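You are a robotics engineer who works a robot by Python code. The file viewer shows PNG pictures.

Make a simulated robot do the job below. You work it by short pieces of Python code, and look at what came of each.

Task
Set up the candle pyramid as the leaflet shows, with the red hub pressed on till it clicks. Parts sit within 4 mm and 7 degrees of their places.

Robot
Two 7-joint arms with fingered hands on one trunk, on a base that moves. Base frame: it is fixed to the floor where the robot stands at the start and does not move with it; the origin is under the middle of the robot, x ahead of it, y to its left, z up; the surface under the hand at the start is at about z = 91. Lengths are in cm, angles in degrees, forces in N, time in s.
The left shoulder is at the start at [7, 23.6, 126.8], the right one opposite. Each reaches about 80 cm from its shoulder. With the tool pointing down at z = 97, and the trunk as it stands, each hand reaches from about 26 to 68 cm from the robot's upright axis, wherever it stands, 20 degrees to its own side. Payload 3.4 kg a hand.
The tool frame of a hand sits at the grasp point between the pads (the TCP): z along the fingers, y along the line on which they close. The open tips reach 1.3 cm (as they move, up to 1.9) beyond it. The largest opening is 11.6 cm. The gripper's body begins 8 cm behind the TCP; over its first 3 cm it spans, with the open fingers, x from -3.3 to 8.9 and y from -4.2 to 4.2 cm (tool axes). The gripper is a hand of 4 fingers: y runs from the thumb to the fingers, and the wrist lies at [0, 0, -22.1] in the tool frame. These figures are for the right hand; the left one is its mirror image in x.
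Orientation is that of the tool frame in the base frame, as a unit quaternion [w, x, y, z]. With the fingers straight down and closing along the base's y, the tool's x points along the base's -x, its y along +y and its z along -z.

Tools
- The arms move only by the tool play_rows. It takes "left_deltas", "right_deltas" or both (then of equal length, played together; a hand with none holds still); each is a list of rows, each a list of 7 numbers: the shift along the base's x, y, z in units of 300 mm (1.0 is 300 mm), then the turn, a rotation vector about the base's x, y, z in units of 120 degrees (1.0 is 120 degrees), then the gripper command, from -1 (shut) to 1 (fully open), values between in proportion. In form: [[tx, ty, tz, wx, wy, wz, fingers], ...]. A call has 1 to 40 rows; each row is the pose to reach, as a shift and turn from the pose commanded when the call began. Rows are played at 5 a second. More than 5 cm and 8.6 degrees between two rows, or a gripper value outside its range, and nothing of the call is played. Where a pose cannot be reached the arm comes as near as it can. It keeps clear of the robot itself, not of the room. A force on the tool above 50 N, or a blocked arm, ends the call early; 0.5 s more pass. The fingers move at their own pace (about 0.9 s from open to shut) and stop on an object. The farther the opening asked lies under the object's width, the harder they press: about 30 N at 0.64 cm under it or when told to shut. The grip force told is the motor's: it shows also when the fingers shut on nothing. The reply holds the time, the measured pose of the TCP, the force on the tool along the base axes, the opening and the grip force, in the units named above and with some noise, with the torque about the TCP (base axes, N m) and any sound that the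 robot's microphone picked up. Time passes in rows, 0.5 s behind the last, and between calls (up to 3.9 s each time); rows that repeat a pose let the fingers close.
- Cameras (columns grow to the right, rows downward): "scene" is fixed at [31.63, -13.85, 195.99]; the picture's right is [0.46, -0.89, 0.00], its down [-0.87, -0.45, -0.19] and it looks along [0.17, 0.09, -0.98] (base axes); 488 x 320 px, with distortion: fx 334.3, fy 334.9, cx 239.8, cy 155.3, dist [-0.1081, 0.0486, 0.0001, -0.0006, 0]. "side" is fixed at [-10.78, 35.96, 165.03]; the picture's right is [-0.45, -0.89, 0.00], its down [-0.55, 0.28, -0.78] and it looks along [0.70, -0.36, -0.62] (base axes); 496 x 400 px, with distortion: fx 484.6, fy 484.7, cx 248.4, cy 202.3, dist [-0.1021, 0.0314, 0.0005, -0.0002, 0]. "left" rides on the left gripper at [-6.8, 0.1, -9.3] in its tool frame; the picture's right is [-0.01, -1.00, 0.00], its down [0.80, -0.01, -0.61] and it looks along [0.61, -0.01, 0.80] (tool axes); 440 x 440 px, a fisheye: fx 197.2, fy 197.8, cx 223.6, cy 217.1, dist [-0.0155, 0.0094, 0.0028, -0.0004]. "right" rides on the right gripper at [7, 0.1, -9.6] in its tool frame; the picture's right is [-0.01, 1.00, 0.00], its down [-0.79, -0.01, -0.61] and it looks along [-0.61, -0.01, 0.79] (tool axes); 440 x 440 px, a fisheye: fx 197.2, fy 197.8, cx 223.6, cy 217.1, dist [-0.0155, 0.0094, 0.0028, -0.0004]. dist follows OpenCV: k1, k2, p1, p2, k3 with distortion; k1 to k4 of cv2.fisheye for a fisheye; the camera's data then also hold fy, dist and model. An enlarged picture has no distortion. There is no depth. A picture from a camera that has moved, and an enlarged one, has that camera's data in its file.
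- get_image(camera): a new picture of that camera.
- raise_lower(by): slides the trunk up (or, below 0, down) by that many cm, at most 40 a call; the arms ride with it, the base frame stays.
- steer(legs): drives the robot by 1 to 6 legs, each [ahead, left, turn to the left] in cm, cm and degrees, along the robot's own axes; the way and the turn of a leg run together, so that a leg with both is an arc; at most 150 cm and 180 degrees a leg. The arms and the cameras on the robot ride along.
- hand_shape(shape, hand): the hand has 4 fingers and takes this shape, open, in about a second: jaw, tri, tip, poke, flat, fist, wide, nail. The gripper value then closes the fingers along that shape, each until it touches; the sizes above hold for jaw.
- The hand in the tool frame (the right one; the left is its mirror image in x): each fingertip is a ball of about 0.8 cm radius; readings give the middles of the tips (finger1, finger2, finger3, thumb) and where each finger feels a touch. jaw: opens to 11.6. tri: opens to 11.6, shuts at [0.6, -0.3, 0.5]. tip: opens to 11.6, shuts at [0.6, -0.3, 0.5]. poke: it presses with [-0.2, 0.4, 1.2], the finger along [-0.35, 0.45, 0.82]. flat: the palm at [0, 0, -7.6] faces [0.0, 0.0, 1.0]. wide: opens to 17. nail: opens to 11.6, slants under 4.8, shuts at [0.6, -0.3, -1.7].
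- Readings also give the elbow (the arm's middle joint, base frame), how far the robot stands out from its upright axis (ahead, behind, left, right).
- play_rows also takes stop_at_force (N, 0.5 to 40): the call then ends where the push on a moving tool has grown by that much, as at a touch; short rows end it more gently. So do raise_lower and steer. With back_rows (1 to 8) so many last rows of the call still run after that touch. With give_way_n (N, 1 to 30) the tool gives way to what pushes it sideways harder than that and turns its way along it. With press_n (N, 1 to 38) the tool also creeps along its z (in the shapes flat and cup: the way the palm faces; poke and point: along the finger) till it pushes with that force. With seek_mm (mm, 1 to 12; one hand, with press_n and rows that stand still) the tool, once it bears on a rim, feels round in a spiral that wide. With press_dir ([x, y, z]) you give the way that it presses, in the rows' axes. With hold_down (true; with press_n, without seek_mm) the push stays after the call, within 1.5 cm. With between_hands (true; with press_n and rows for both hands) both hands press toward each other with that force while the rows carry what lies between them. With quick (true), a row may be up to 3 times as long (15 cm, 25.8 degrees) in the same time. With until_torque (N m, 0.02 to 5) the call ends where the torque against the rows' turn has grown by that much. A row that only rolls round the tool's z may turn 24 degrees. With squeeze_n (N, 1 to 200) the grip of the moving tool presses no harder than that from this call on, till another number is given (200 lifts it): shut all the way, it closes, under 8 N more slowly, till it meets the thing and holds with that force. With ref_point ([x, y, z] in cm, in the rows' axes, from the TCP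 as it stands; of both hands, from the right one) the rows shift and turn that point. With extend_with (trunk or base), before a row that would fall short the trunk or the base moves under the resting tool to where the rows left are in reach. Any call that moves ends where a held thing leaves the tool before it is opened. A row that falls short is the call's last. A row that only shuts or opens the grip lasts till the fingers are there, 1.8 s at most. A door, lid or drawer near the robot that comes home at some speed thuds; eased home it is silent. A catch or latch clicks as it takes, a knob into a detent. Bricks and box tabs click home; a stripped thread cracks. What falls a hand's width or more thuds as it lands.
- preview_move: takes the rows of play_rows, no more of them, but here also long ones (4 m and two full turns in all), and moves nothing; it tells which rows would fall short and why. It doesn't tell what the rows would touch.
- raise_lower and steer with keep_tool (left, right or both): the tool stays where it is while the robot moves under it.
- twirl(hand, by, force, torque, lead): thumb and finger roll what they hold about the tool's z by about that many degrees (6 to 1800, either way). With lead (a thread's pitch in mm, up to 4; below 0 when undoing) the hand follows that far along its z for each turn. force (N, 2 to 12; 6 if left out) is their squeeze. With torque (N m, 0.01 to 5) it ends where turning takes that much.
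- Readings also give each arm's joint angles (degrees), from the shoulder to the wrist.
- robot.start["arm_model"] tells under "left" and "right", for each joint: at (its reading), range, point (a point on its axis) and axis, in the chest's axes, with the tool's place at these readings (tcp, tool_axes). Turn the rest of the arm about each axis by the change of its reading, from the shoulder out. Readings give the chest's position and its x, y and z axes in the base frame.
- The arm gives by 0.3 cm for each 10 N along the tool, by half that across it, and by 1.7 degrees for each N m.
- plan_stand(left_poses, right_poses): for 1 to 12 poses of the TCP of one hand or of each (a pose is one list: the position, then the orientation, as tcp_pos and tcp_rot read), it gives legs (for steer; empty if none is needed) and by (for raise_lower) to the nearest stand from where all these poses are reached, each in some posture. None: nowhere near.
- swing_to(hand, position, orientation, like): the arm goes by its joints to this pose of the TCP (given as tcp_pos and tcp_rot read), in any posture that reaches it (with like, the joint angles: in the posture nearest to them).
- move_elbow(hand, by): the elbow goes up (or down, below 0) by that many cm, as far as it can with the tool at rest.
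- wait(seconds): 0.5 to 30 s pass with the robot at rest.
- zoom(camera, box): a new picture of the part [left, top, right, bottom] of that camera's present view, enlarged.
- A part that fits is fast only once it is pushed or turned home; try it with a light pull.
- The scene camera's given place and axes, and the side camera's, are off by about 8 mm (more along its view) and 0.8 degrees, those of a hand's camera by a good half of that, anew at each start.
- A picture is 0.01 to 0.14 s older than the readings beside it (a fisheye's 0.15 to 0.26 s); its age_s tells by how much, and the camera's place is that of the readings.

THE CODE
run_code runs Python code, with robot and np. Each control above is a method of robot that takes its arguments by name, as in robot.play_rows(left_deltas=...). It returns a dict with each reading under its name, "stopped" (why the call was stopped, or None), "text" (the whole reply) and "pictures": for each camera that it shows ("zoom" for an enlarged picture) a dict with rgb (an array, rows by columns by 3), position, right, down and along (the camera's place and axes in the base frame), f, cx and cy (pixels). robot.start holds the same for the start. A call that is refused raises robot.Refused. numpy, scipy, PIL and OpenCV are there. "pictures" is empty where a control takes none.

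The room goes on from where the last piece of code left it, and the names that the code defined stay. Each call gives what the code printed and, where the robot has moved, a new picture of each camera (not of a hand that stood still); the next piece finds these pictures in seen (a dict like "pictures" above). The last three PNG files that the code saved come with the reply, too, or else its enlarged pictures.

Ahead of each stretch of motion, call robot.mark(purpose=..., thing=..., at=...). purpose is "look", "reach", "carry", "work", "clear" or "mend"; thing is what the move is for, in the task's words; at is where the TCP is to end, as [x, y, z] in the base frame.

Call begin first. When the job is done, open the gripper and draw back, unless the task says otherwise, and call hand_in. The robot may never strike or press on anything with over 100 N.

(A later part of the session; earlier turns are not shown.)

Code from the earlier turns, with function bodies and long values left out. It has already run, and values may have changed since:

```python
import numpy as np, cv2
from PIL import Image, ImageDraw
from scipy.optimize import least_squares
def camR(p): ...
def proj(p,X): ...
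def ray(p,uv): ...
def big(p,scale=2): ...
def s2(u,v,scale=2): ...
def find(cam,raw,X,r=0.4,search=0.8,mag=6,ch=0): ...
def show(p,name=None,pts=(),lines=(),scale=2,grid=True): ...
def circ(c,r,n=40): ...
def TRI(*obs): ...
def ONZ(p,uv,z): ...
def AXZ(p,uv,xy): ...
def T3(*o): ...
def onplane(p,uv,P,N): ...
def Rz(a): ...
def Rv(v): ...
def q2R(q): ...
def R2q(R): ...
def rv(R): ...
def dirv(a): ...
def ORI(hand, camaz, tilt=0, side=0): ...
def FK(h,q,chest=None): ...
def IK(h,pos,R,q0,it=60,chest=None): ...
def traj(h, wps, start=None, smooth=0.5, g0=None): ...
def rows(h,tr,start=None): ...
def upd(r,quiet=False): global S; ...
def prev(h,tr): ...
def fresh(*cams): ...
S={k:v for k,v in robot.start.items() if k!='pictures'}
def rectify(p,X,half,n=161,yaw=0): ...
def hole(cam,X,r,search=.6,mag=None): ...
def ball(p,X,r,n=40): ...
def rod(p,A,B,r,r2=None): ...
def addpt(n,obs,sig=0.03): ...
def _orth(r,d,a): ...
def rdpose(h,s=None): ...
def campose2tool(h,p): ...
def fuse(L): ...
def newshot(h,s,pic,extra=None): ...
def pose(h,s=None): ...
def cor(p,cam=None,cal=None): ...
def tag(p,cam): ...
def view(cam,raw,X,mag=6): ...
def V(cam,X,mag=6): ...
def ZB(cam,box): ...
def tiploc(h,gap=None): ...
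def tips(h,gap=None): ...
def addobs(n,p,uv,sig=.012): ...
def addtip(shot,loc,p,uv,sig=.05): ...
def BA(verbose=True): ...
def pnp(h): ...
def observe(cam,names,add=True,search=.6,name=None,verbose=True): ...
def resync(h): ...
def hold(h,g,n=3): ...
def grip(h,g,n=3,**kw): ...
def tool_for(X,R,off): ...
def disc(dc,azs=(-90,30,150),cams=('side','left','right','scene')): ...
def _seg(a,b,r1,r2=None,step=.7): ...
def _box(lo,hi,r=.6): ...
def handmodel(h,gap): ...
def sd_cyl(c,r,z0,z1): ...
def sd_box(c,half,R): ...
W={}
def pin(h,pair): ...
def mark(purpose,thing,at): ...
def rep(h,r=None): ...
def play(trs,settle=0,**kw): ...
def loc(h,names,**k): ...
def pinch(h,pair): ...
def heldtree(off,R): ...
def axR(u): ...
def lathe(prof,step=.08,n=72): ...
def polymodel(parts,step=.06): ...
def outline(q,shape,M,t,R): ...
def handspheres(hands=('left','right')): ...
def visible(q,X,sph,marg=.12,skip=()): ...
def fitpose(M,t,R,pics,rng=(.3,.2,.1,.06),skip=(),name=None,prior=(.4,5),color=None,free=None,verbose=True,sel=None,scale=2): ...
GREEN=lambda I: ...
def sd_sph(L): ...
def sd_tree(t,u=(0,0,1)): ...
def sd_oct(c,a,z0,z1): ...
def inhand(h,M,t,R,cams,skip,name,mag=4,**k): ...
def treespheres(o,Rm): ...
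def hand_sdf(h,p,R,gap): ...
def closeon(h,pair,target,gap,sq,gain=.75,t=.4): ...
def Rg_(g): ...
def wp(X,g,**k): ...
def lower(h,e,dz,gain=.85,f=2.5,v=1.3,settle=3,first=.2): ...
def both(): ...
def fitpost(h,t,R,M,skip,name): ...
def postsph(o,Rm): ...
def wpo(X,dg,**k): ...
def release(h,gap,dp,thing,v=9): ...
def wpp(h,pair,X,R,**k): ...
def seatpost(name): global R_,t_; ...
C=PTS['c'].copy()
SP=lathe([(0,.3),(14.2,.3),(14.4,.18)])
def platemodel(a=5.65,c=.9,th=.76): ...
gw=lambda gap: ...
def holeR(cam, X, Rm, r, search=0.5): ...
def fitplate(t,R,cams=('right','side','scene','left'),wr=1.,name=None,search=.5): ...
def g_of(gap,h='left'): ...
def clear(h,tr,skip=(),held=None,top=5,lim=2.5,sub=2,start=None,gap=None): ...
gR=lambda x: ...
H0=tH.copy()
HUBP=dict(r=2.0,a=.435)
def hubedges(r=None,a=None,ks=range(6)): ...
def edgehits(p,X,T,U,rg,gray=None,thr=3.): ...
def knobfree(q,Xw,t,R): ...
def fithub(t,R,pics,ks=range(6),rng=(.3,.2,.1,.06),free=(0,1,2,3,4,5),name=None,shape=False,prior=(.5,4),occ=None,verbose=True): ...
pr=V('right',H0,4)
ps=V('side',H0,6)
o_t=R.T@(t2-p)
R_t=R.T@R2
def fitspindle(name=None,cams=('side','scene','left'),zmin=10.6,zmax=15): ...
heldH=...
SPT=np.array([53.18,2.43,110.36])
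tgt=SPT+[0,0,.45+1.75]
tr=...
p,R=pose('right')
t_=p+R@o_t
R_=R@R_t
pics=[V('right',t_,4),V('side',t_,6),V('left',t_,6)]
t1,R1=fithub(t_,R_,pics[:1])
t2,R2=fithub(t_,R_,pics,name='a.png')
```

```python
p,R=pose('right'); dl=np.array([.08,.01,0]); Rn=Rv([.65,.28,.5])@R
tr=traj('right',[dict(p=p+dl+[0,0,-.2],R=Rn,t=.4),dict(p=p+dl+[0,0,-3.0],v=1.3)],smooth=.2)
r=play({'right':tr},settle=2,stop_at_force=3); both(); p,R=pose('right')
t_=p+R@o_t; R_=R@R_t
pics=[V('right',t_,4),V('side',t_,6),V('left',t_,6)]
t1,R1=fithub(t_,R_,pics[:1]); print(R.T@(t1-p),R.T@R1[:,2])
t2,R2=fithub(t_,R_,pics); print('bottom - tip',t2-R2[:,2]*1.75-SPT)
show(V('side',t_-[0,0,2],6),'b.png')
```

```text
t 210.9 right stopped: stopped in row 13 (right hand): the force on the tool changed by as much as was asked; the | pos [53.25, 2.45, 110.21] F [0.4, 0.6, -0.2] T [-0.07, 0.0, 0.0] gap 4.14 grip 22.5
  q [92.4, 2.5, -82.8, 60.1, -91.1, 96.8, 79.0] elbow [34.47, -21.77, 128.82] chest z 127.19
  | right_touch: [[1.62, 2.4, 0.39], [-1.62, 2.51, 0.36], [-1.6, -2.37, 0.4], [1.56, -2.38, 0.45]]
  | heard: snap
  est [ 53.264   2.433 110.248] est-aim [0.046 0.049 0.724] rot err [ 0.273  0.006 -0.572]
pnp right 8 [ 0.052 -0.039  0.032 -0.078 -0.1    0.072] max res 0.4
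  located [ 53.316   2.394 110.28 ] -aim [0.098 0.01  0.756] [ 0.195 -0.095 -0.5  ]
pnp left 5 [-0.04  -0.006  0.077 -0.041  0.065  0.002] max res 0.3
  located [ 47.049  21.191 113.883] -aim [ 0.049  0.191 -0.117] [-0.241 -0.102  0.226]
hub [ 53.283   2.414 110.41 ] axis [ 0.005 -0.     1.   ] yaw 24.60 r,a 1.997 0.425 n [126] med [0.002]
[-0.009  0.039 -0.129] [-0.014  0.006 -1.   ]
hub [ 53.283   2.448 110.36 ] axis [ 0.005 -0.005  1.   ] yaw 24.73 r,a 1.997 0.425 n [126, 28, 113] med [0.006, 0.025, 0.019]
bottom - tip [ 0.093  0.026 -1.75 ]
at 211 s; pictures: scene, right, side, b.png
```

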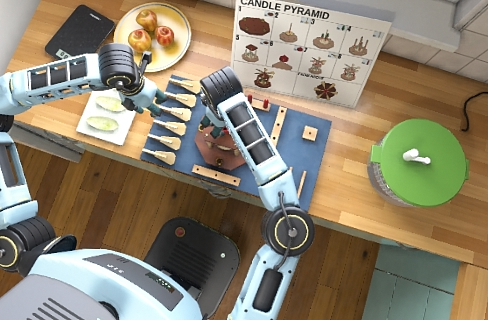

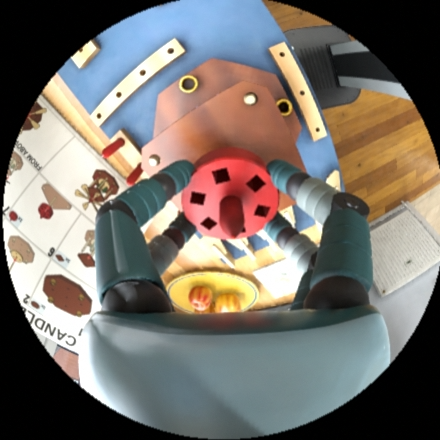

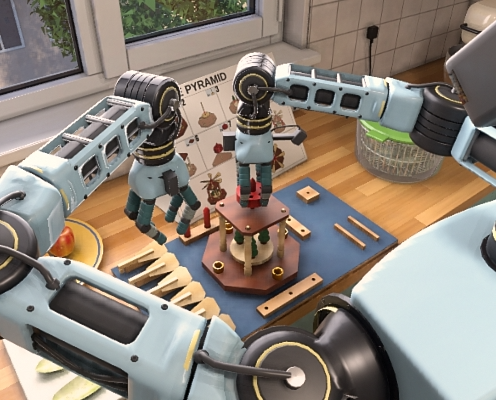

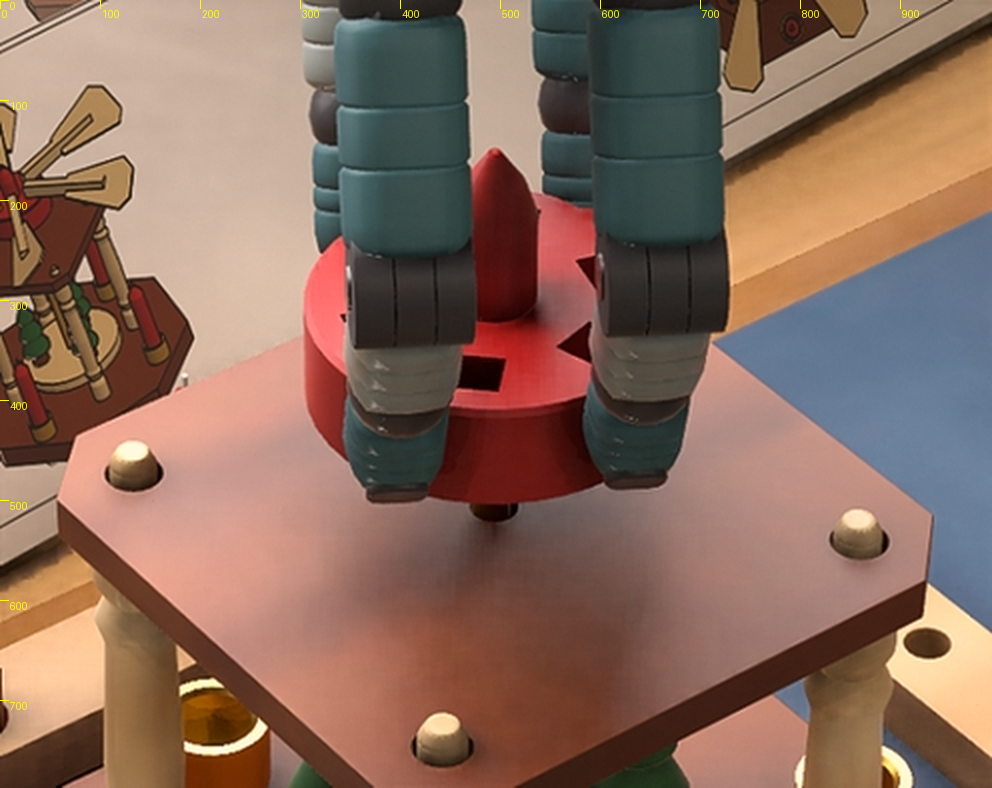

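```python
print(r['stopped']); 
before=V('side',C+[0,0,3],6); show(before,'a.png')
p,R=pose('right'); mark('work','red hub',p)
tr=traj('right',[dict(p=p+[-.03,0,.35],v=1)],smooth=.2)
r=play({'right':tr},settle=5,stop_at_force=4)
after=V('side',C+[0,0,3],6); show(after,'b.png')
g1=cv2.cvtColor(before['rgb'],cv2.COLOR_RGB2GRAY).astype(np.float32); g2=cv2.cvtColor(after['rgb'],cv2.COLOR_RGB2GRAY).astype(np.float32)
Image.fromarray(np.dstack([g1,g2,g2]).astype(np.uint8)).resize((992,788)).save('c.png')
```

```text
stopped in row 13 (right hand): the force on the tool changed by as much as was asked; the commanded pose now lies on the row's line, as far along as the tool got
t 213.1 right stopped:  | pos [53.15, 2.5, 110.54] F [0.19, -0.61, -1.02] T [-0.06, -0.05, -0.01] gap 4.14 grip 22.1
  q [92.7, 2.4, -82.6, 60.0, -91.0, 97.1, 79.1] elbow [34.65, -22.1, 129.09] chest z 127.2
  | right_touch: [[1.65, 2.51, 0.38], [-1.61, 2.53, 0.37], [-1.58, -2.34, 0.47], [1.52, -2.43, 0.28]]
  est [ 53.274   2.427 110.611] est-aim [-0.012  0.033 -0.02 ] rot err [-0.074 -0.052  0.01 ]
at 213 s; pictures: scene, right, side, a.png, b.png, c.png
```

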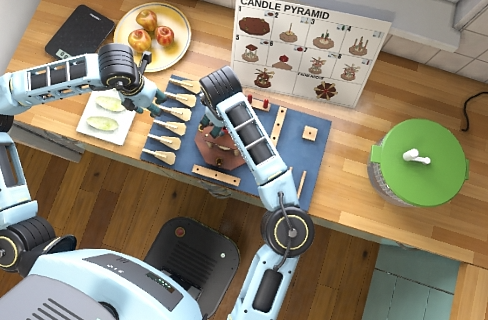

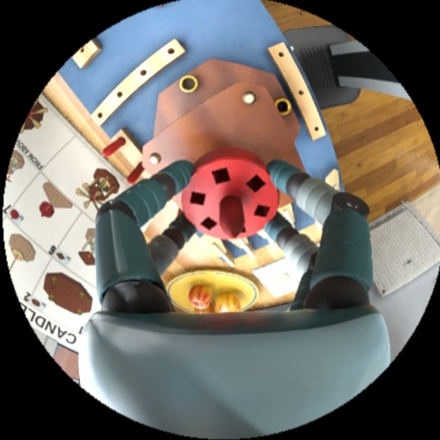

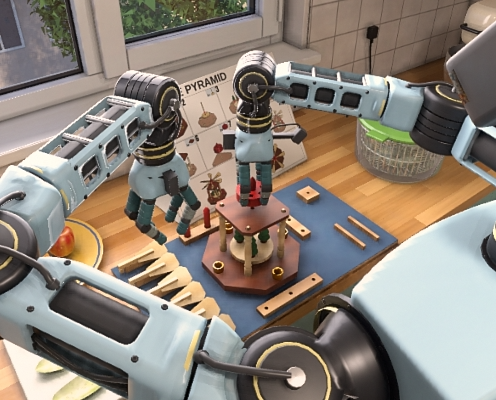

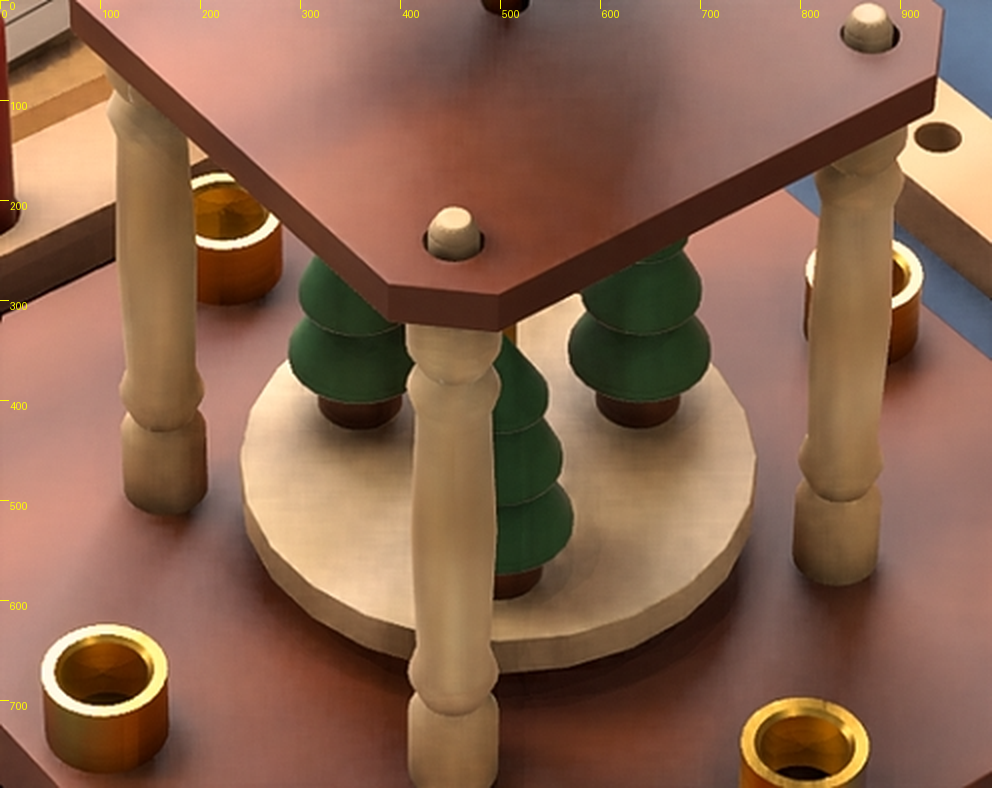

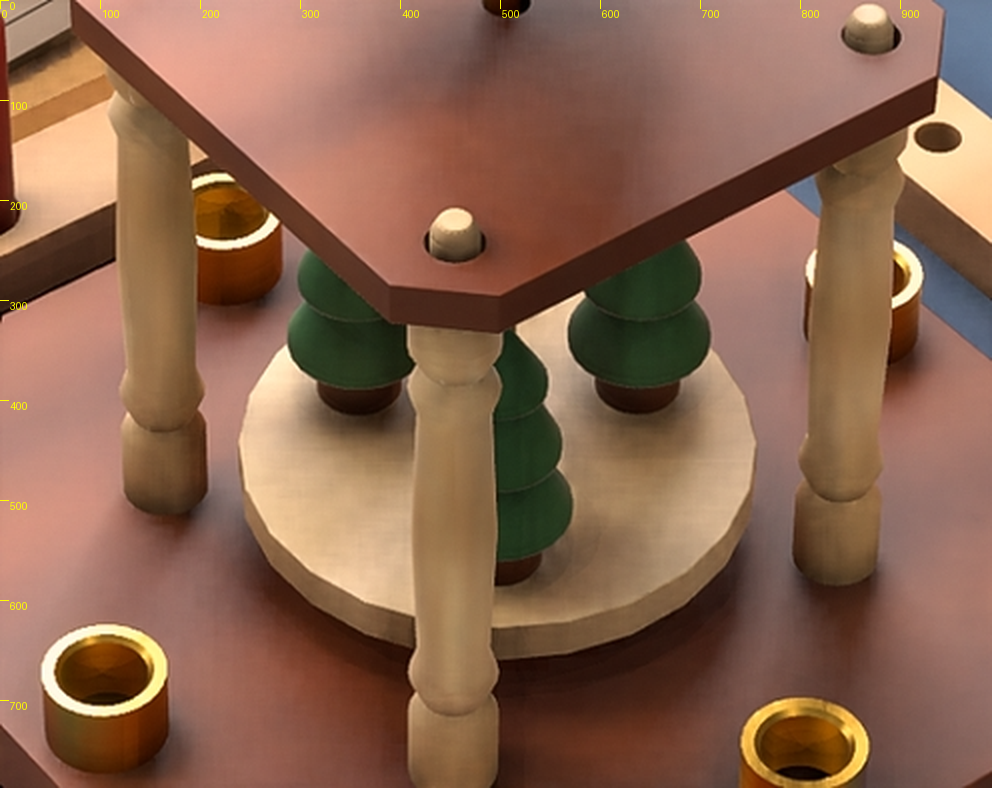

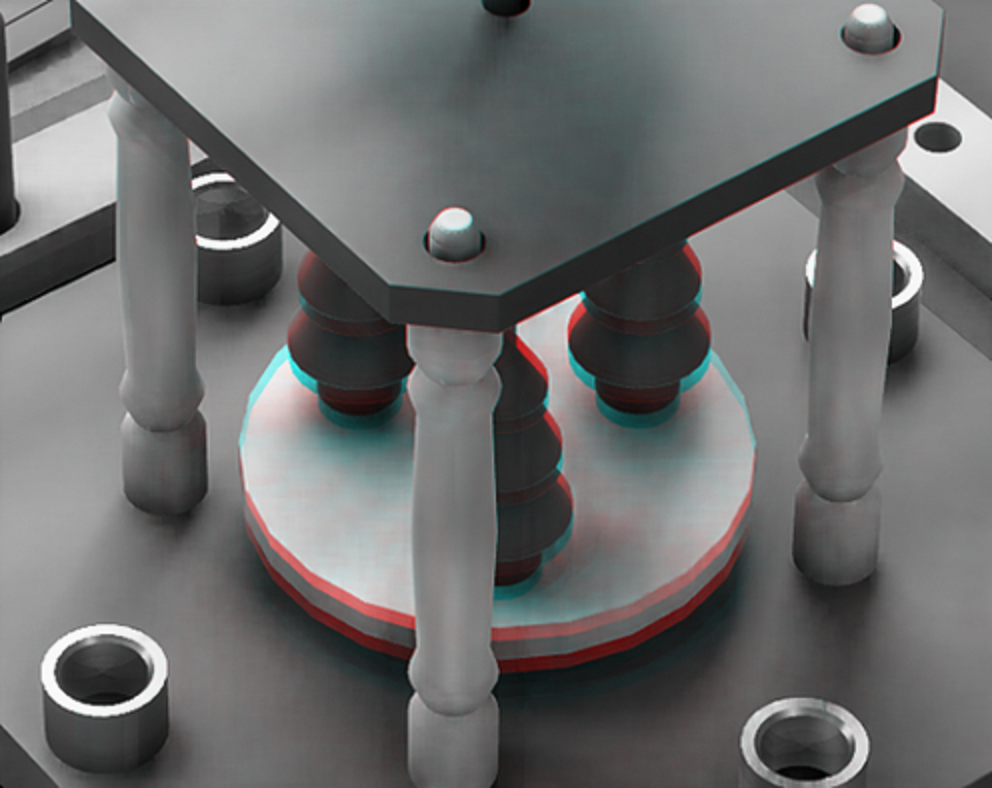

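```python
p,R=pose('right')
tr=traj('right',[dict(p=p+[-.04,-.03,-.48],v=.9)],smooth=.2)
r=play({'right':tr},settle=3,stop_at_force=3); both(); p,R=pose('right')
t_=p+R@o_t; R_=R@R_t
pics=[V('right',t_,4),V('side',t_,6),V('left',t_,6)]
tHub,RHub=fithub(t_,R_,pics)
after=V('side',C+[0,0,3],6)
g2=cv2.cvtColor(after['rgb'],cv2.COLOR_RGB2GRAY).astype(np.float32)
Image.fromarray(np.dstack([g1,g2,g2]).astype(np.uint8)).resize((992,788)).save('c.png')
B0={'B1':(61.0,28.6),'B2':(56.2,27.8),'B3':(51.4,26.9),'B4':(46.55,26.0),'B5':(41.7,25.2),'B6':(36.9,24.3)}
B0={k:np.array([v[0]+.49,v[1]-.28,94.52]) for k,v in B0.items()}
show(V('left',B0['B3']+dirv(-80)*5,2.5),'a.png',pts=list(B0.values()))
show(V('scene',(B0['B3']+B0['B4'])/2+dirv(-80)*5,3),'b.png',pts=list(B0.values()))
```

```text
t 214.9 right stopped: stopped in row 6 (right hand): the force on the tool changed by as much as was asked; the  | pos [53.18, 2.41, 110.17] F [-0.27, -0.22, 2.35] T [-0.07, -0.01, -0.03] gap 4.14 grip 22.1
  q [92.3, 2.8, -82.8, 60.7, -91.1, 96.8, 79.3] elbow [34.12, -22.14, 128.87] chest z 127.2
  | right_touch: [[1.63, 2.45, 0.34], [-1.62, 2.53, 0.36], [-1.55, -2.41, 0.35], [1.56, -2.47, 0.33]]
  est [ 53.172   2.442 110.198] est-aim [-0.061  0.045  0.067] rot err [-0.027 -0.072 -0.034]
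pnp right 8 [ 0.028 -0.037  0.066  0.004  0.019  0.023] max res 0.6
  located [ 53.2     2.405 110.264] -aim [-0.034  0.008  0.133] [-0.023 -0.053 -0.011]
pnp left 5 [-0.031 -0.008  0.073 -0.036  0.063  0.011] max res 0.4
  located [ 47.039  21.189 113.887] -aim [ 0.039  0.189 -0.113] [-0.235 -0.113  0.235]
hub [ 53.164   2.44  110.369] axis [-0.001 -0.005  1.   ] yaw 24.70 r,a 1.997 0.425 n [126, 26, 113] med [0.004, 0.018, 0.01]
at 215 s; pictures: scene, right, side, c.png, a.png, b.png
```

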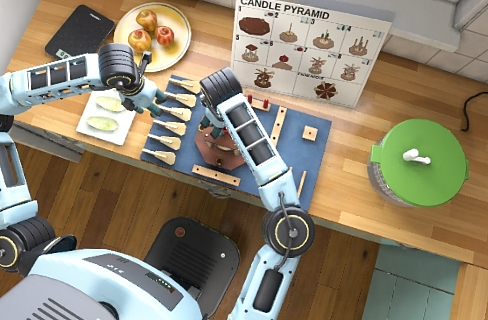

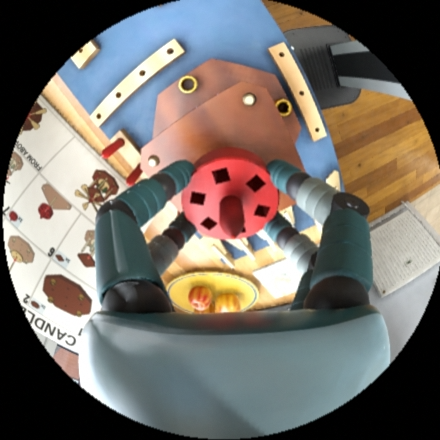

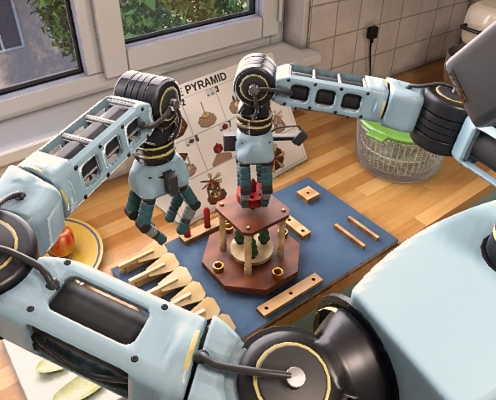

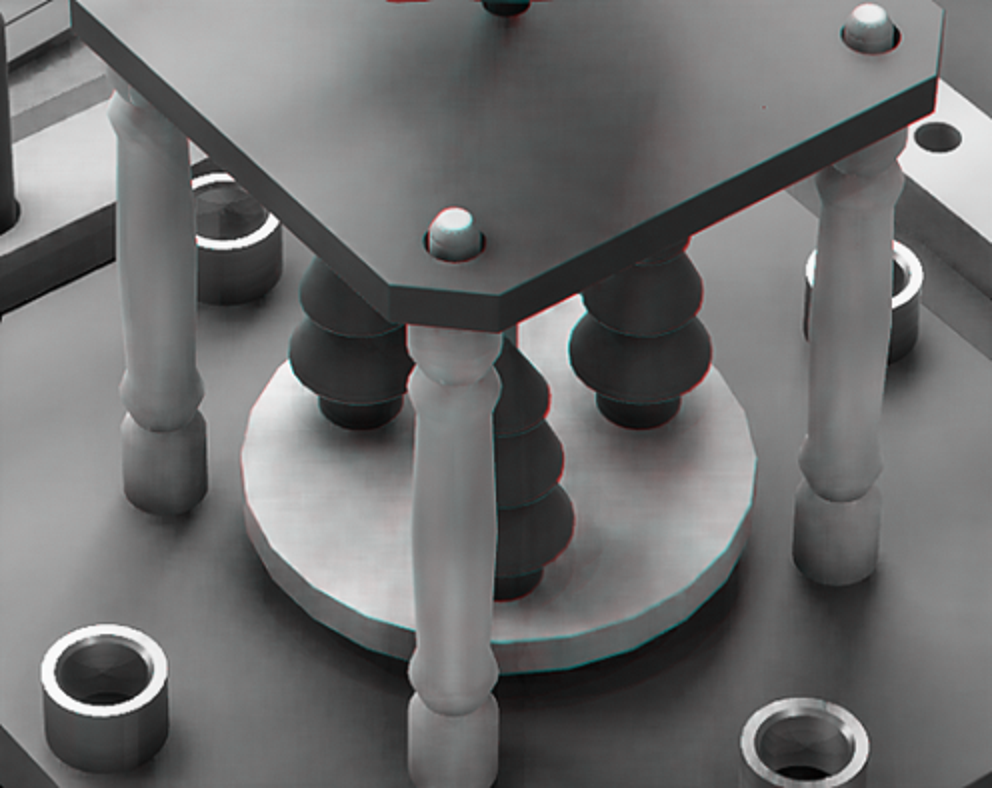

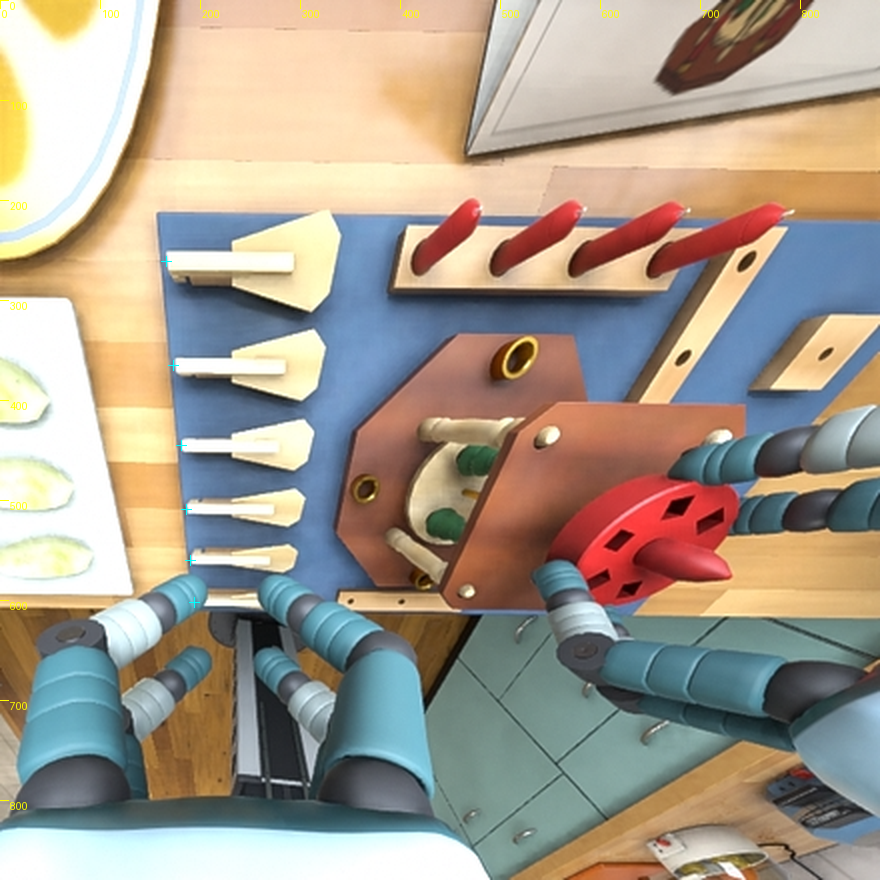

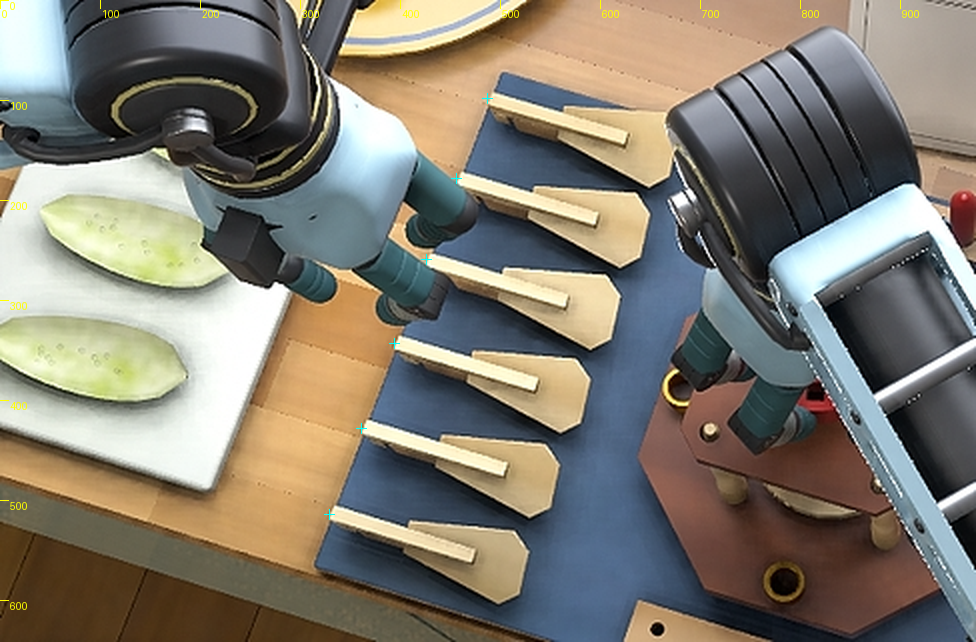

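```python
ub=dirv(-80)
qa=V('left',B0['B1']+ub*5,7); show(qa,'a.png')
qb=V('side',B0['B3']+ub*5,6); show(qb,'b.png')
qc=V('scene',B0['B4']+ub*5,6); show(qc,'c.png')
```

```text
at 215 s; pictures: a.png, b.png, c.png
```

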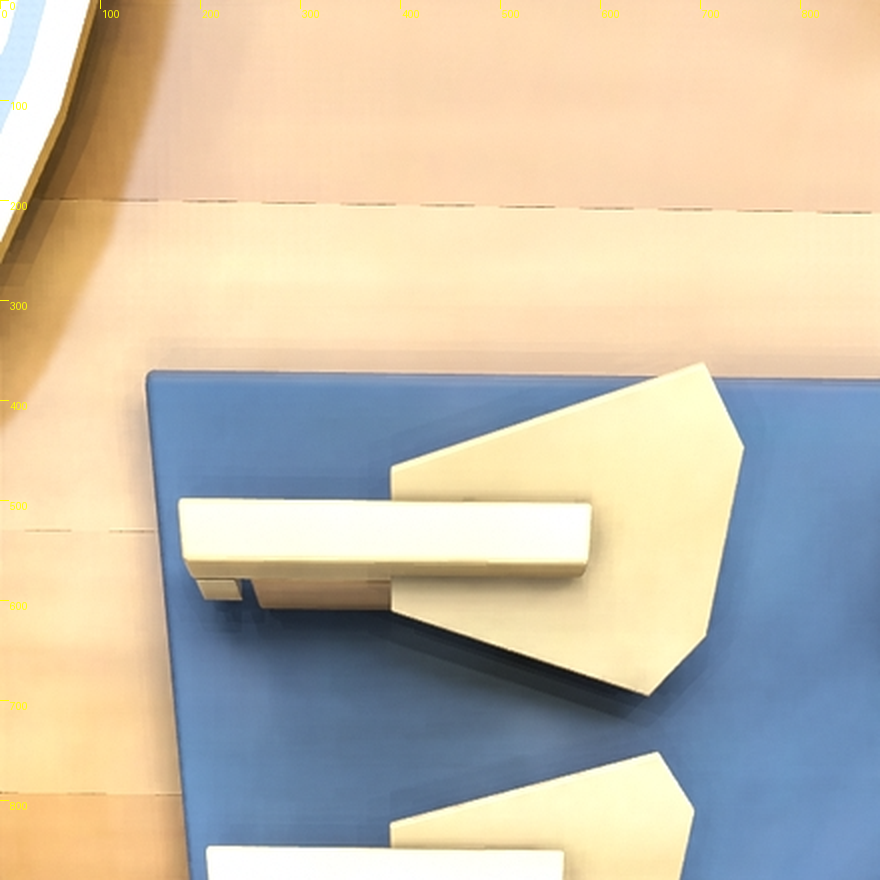

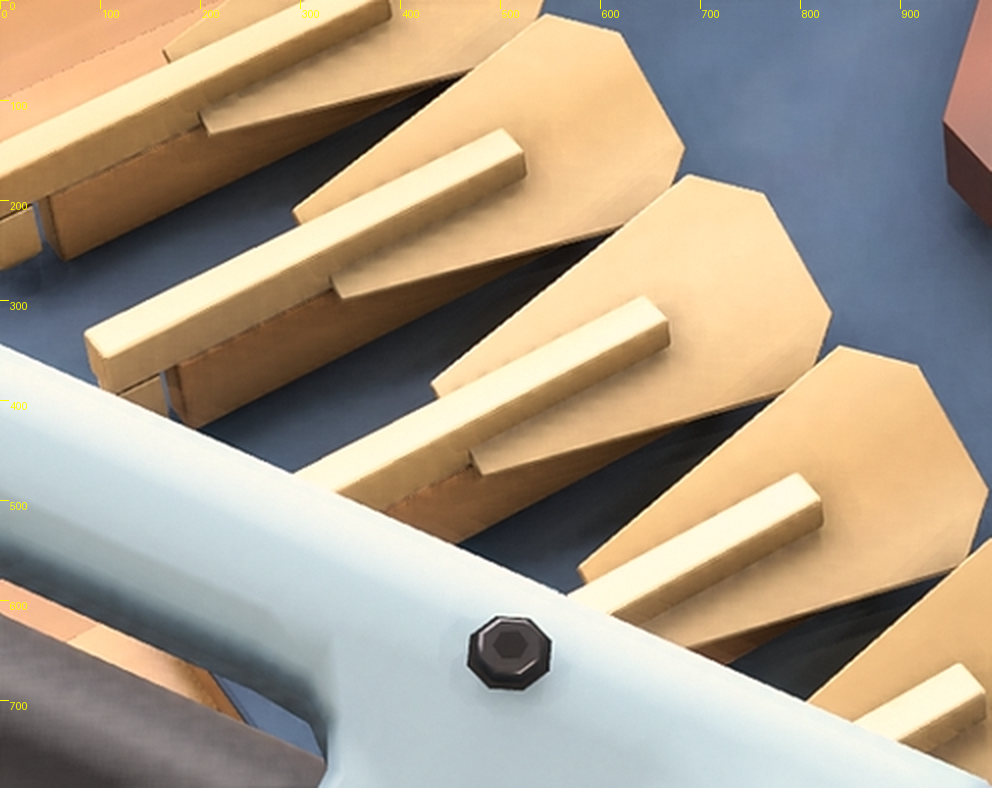

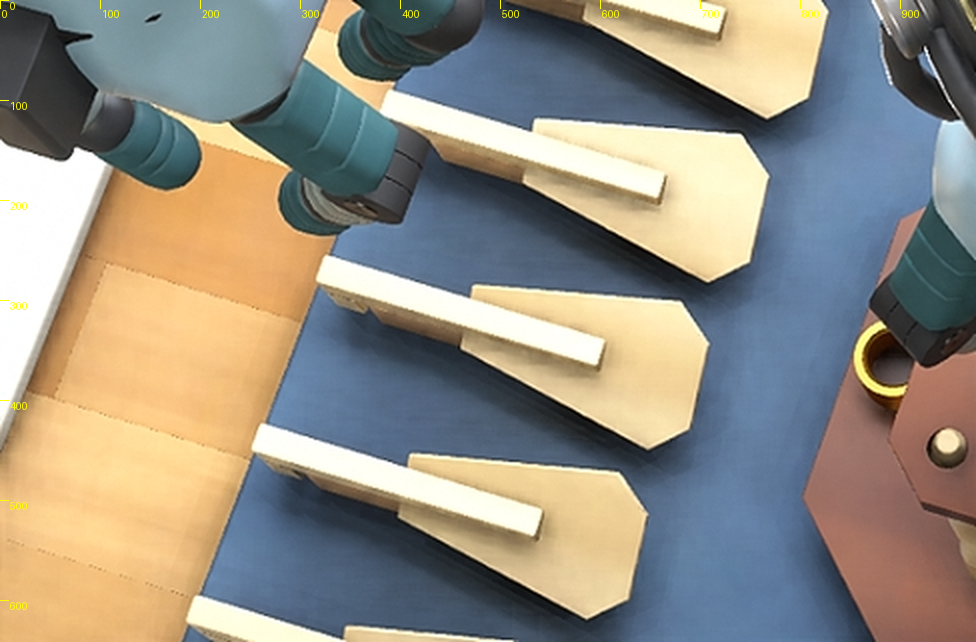

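```python
obs=[(qa,0,dict(TIF=(179,499),TIN=(186,559),TOF=(591,504),TON=(589,562),RF=(391,467),RN=(391,610),WF=(703,363),TF=(743,447),TN=(706,635),WN=(649,695),BIN=(193,577),PB0=(205,600),PB1=(242,600))),
(qb,1,dict(TIF=(85,332),TIN=(102,356),TOF=(502,128),TON=(523,150),BIN=(107,393),RF=(293,211),RN=(342,296),WF=(546,14),TF=(620,33),TN=(685,147))),
(qb,2,dict(TOF=(645,295),TON=(667,318),RF=(431,384),RN=(481,473),WF=(688,174),TF=(765,194),TN=(831,314))),
(qc,3,dict(TIF=(326,255),TIN=(317,280),TOF=(605,338),TON=(597,363),RF=(472,285),RN=(460,345),WF=(684,301),TF=(709,343),TN=(692,428),WN=(648,450))),
(qc,2,dict(TOF=(665,173),TON=(657,198),RF=(535,118),RN=(523,179),WF=(743,133),TF=(769,177),TN=(751,262),WN=(708,283)))]
def bshape(x):
    L,w,hh,phi,z0,s0,u0,s1,u1,s2_,u2,pl,p0,p1=x; c,s=np.cos(np.radians(phi)),np.sin(np.radians(phi))
    P=lambda a,u:np.array([a,u*c-z0*s,-hh/2+u*s+z0*c])
    return dict(TIF=[0,w,0],TIN=[0,-w,0],TOF=[L,w,0],TON=[L,-w,0],BIN=[0,-w,-hh],RF=P(s0,u0),RN=P(s0,-u0),WF=P(s1,u1),WN=P(s1,-u1),TF=P(s2_,u2),TN=P(s2_,-u2),PB0=[p0,-.35,-hh-pl],PB1=[p1,-.35,-hh-pl])
def f(x):
    sh=bshape(x[:14]); t=x[14:17]; yaw=x[17]; d=x[18]; out=[]
    for q,k_,D in obs:
        qq=cor(q)
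        for n,uv in D.items():
            X=t-dirv(yaw+90)*d*k_+Rz(yaw)@np.array(sh[n],float); dr=ray(qq,s2(*uv)); out.append(np.cross(X-qq['position'],dr/np.linalg.norm(dr)))
    return np.concatenate(out)
x0=np.r_[8,.4,.8,27,.1,4.1,.9,9.8,2.2,10.75,1.2,1.2,.1,.85,B0['B1'],-80,4.9]
s_=least_squares(f,x0,loss='soft_l1',f_scale=.03); print(np.round(s_.x,3),np.sqrt(np.mean(f(s_.x)**2)),np.abs(f(s_.x)).max())
BX=s_.x
qd=V('side',B0['B1']+ub*1.5-[0,0,1],6); show(qd,'a.png')
qe=V('left',B0['B4']+ub*1.5-[0,0,1],16); show(qe,'b.png')
qf=V('left',B0['B2']+ub*1.5-[0,0,1],16); show(qf,'c.png')
```

```text
[  7.919   0.356   0.889  27.899   0.033   4.057   0.865   9.671   2.1    10.65    1.188   1.454   0.031   0.829  61.507  28.206  94.629 -79.853
   4.857] 0.01849513576791775 0.05828994624835104
at 215 s; pictures: a.png, b.png, c.png
```

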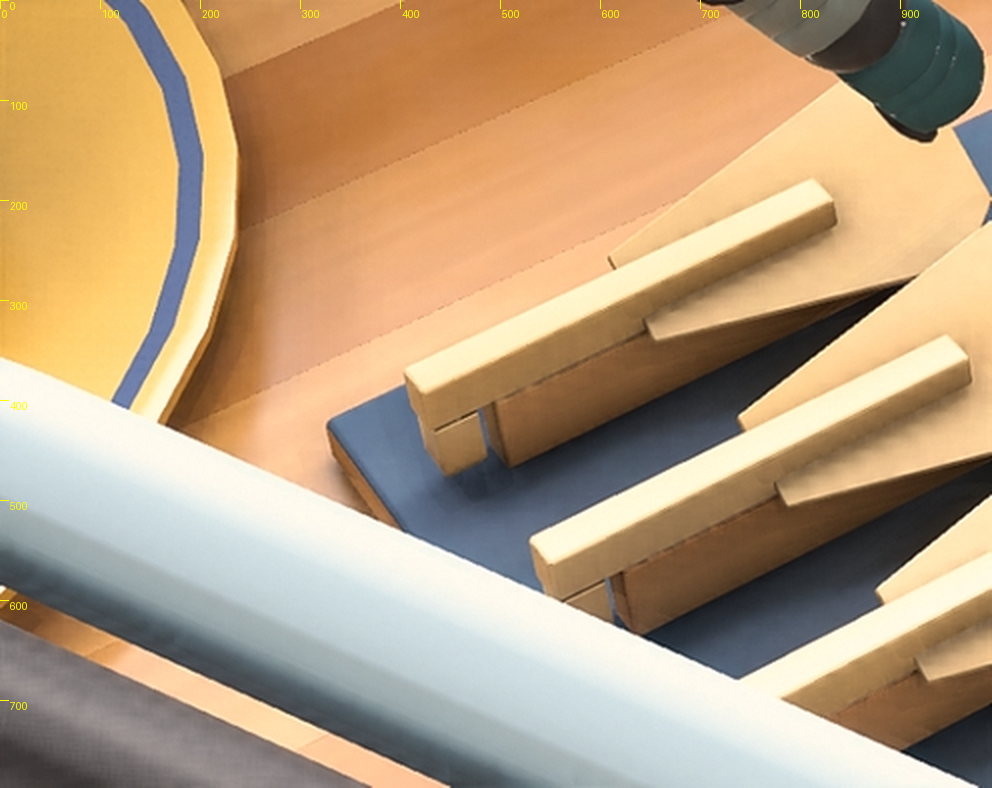

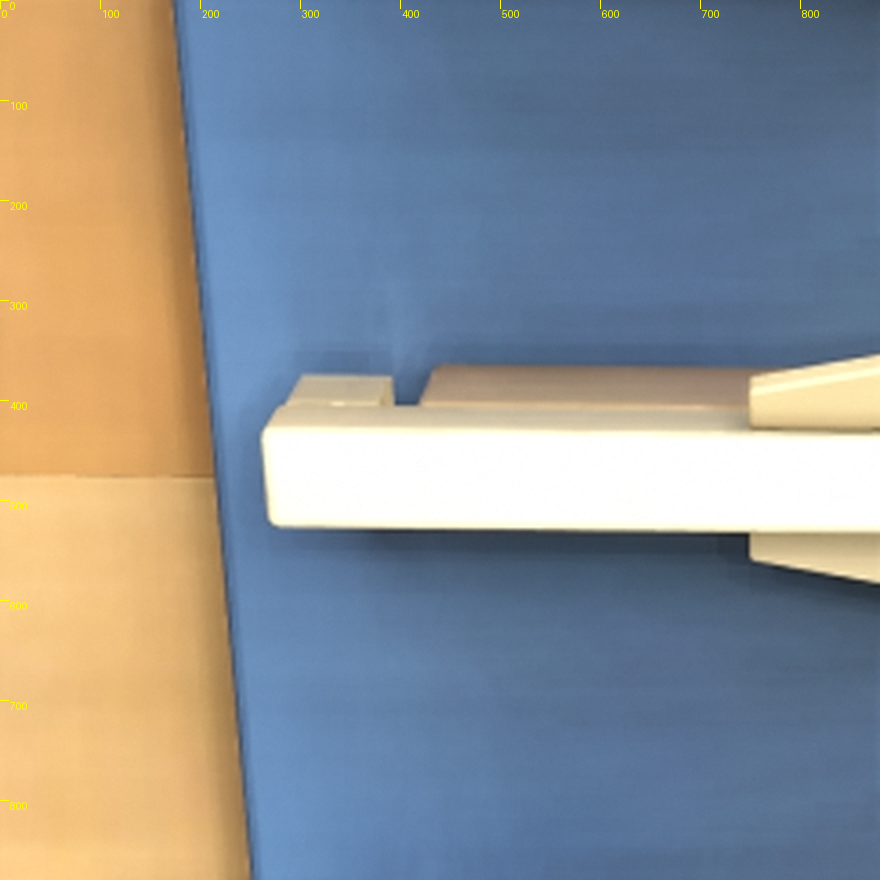

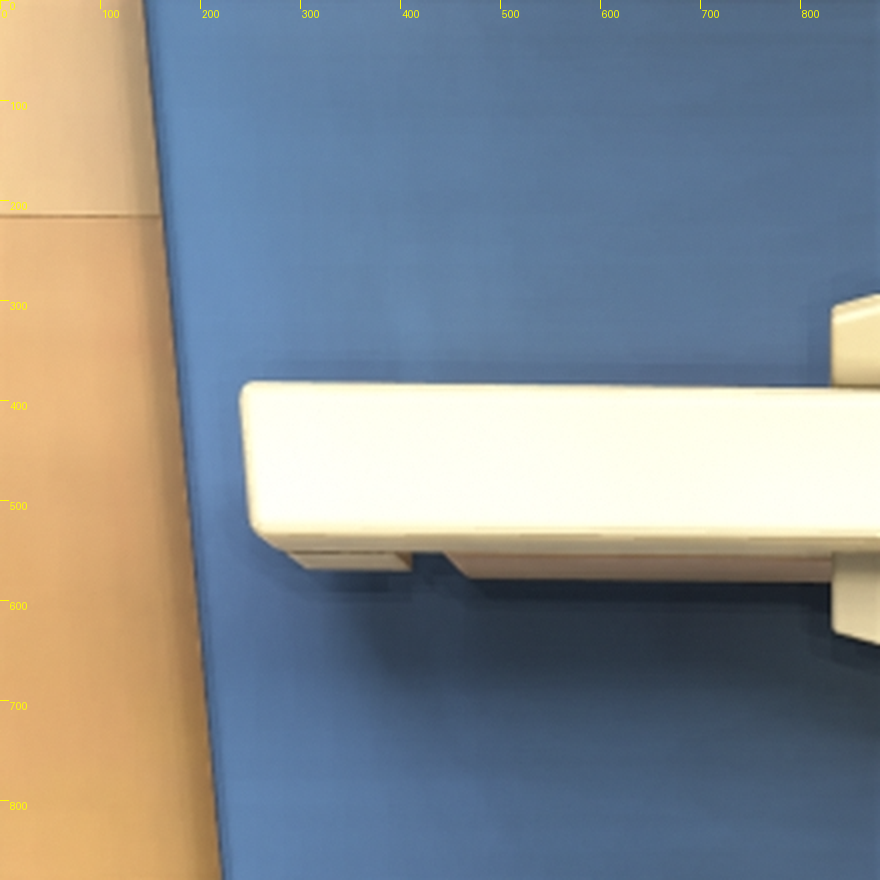

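```python
BT=[BX[14:17]-dirv(BX[17]+90)*BX[18]*k_ for k_ in range(6)]; RB=Rz(BX[17])
def boxv(x0,x1,y0,y1,z0,z1): return np.array([(x,y,z) for x in(x0,x1) for y in(y0,y1) for z in(z0,z1)],float)
def boxl(v): return [v[[0,1,3,2,0,4,5,7,6,4]],v[[1,5]],v[[3,7]],v[[2,6]]]
def crop(q,name,X,half,lines,sc=8):
    im=np.array(Image.fromarray(q['rgb']).resize((q['rgb'].shape[1]*sc,q['rgb'].shape[0]*sc),Image.BICUBIC)); qq=cor(q)
    for l in lines:
        u=((proj(qq,np.array(l))+.5)*sc-.5); cv2.polylines(im,[np.round(u*16).astype(np.int32)],False,(0,255,0),1,cv2.LINE_AA,4)
    c=(proj(qq,np.array(X,float))*sc).astype(int); h=half*sc; a=im[max(c[1]-h,0):c[1]+h,max(c[0]-h,0):c[0]+h]
    if name: Image.fromarray(a).save(name)
    return a
def ov(k_,w=.37,hh=.9,p0=.07,p1=.83,pw=.37,pl=1.2):
    return [l@RB.T+BT[k_] for v in(boxv(0,7.92,-w,w,-hh,0),boxv(p0,p1,-pw,pw,-hh-pl,-hh)) for l in boxl(v)]
crop(qd,'a.png',BT[0]+ub*.7-[0,0,1],50,ov(0),10)
crop(qe,'b.png',BT[3]+ub*.7-[0,0,1],75,ov(3),6)
qg=V('left',BT[0]+ub*1.5-[0,0,1],14); crop(qg,'c.png',BT[0]+ub*.7-[0,0,1],80,ov(0),6);
```

```text
at 215 s; pictures: a.png, b.png, c.png
```

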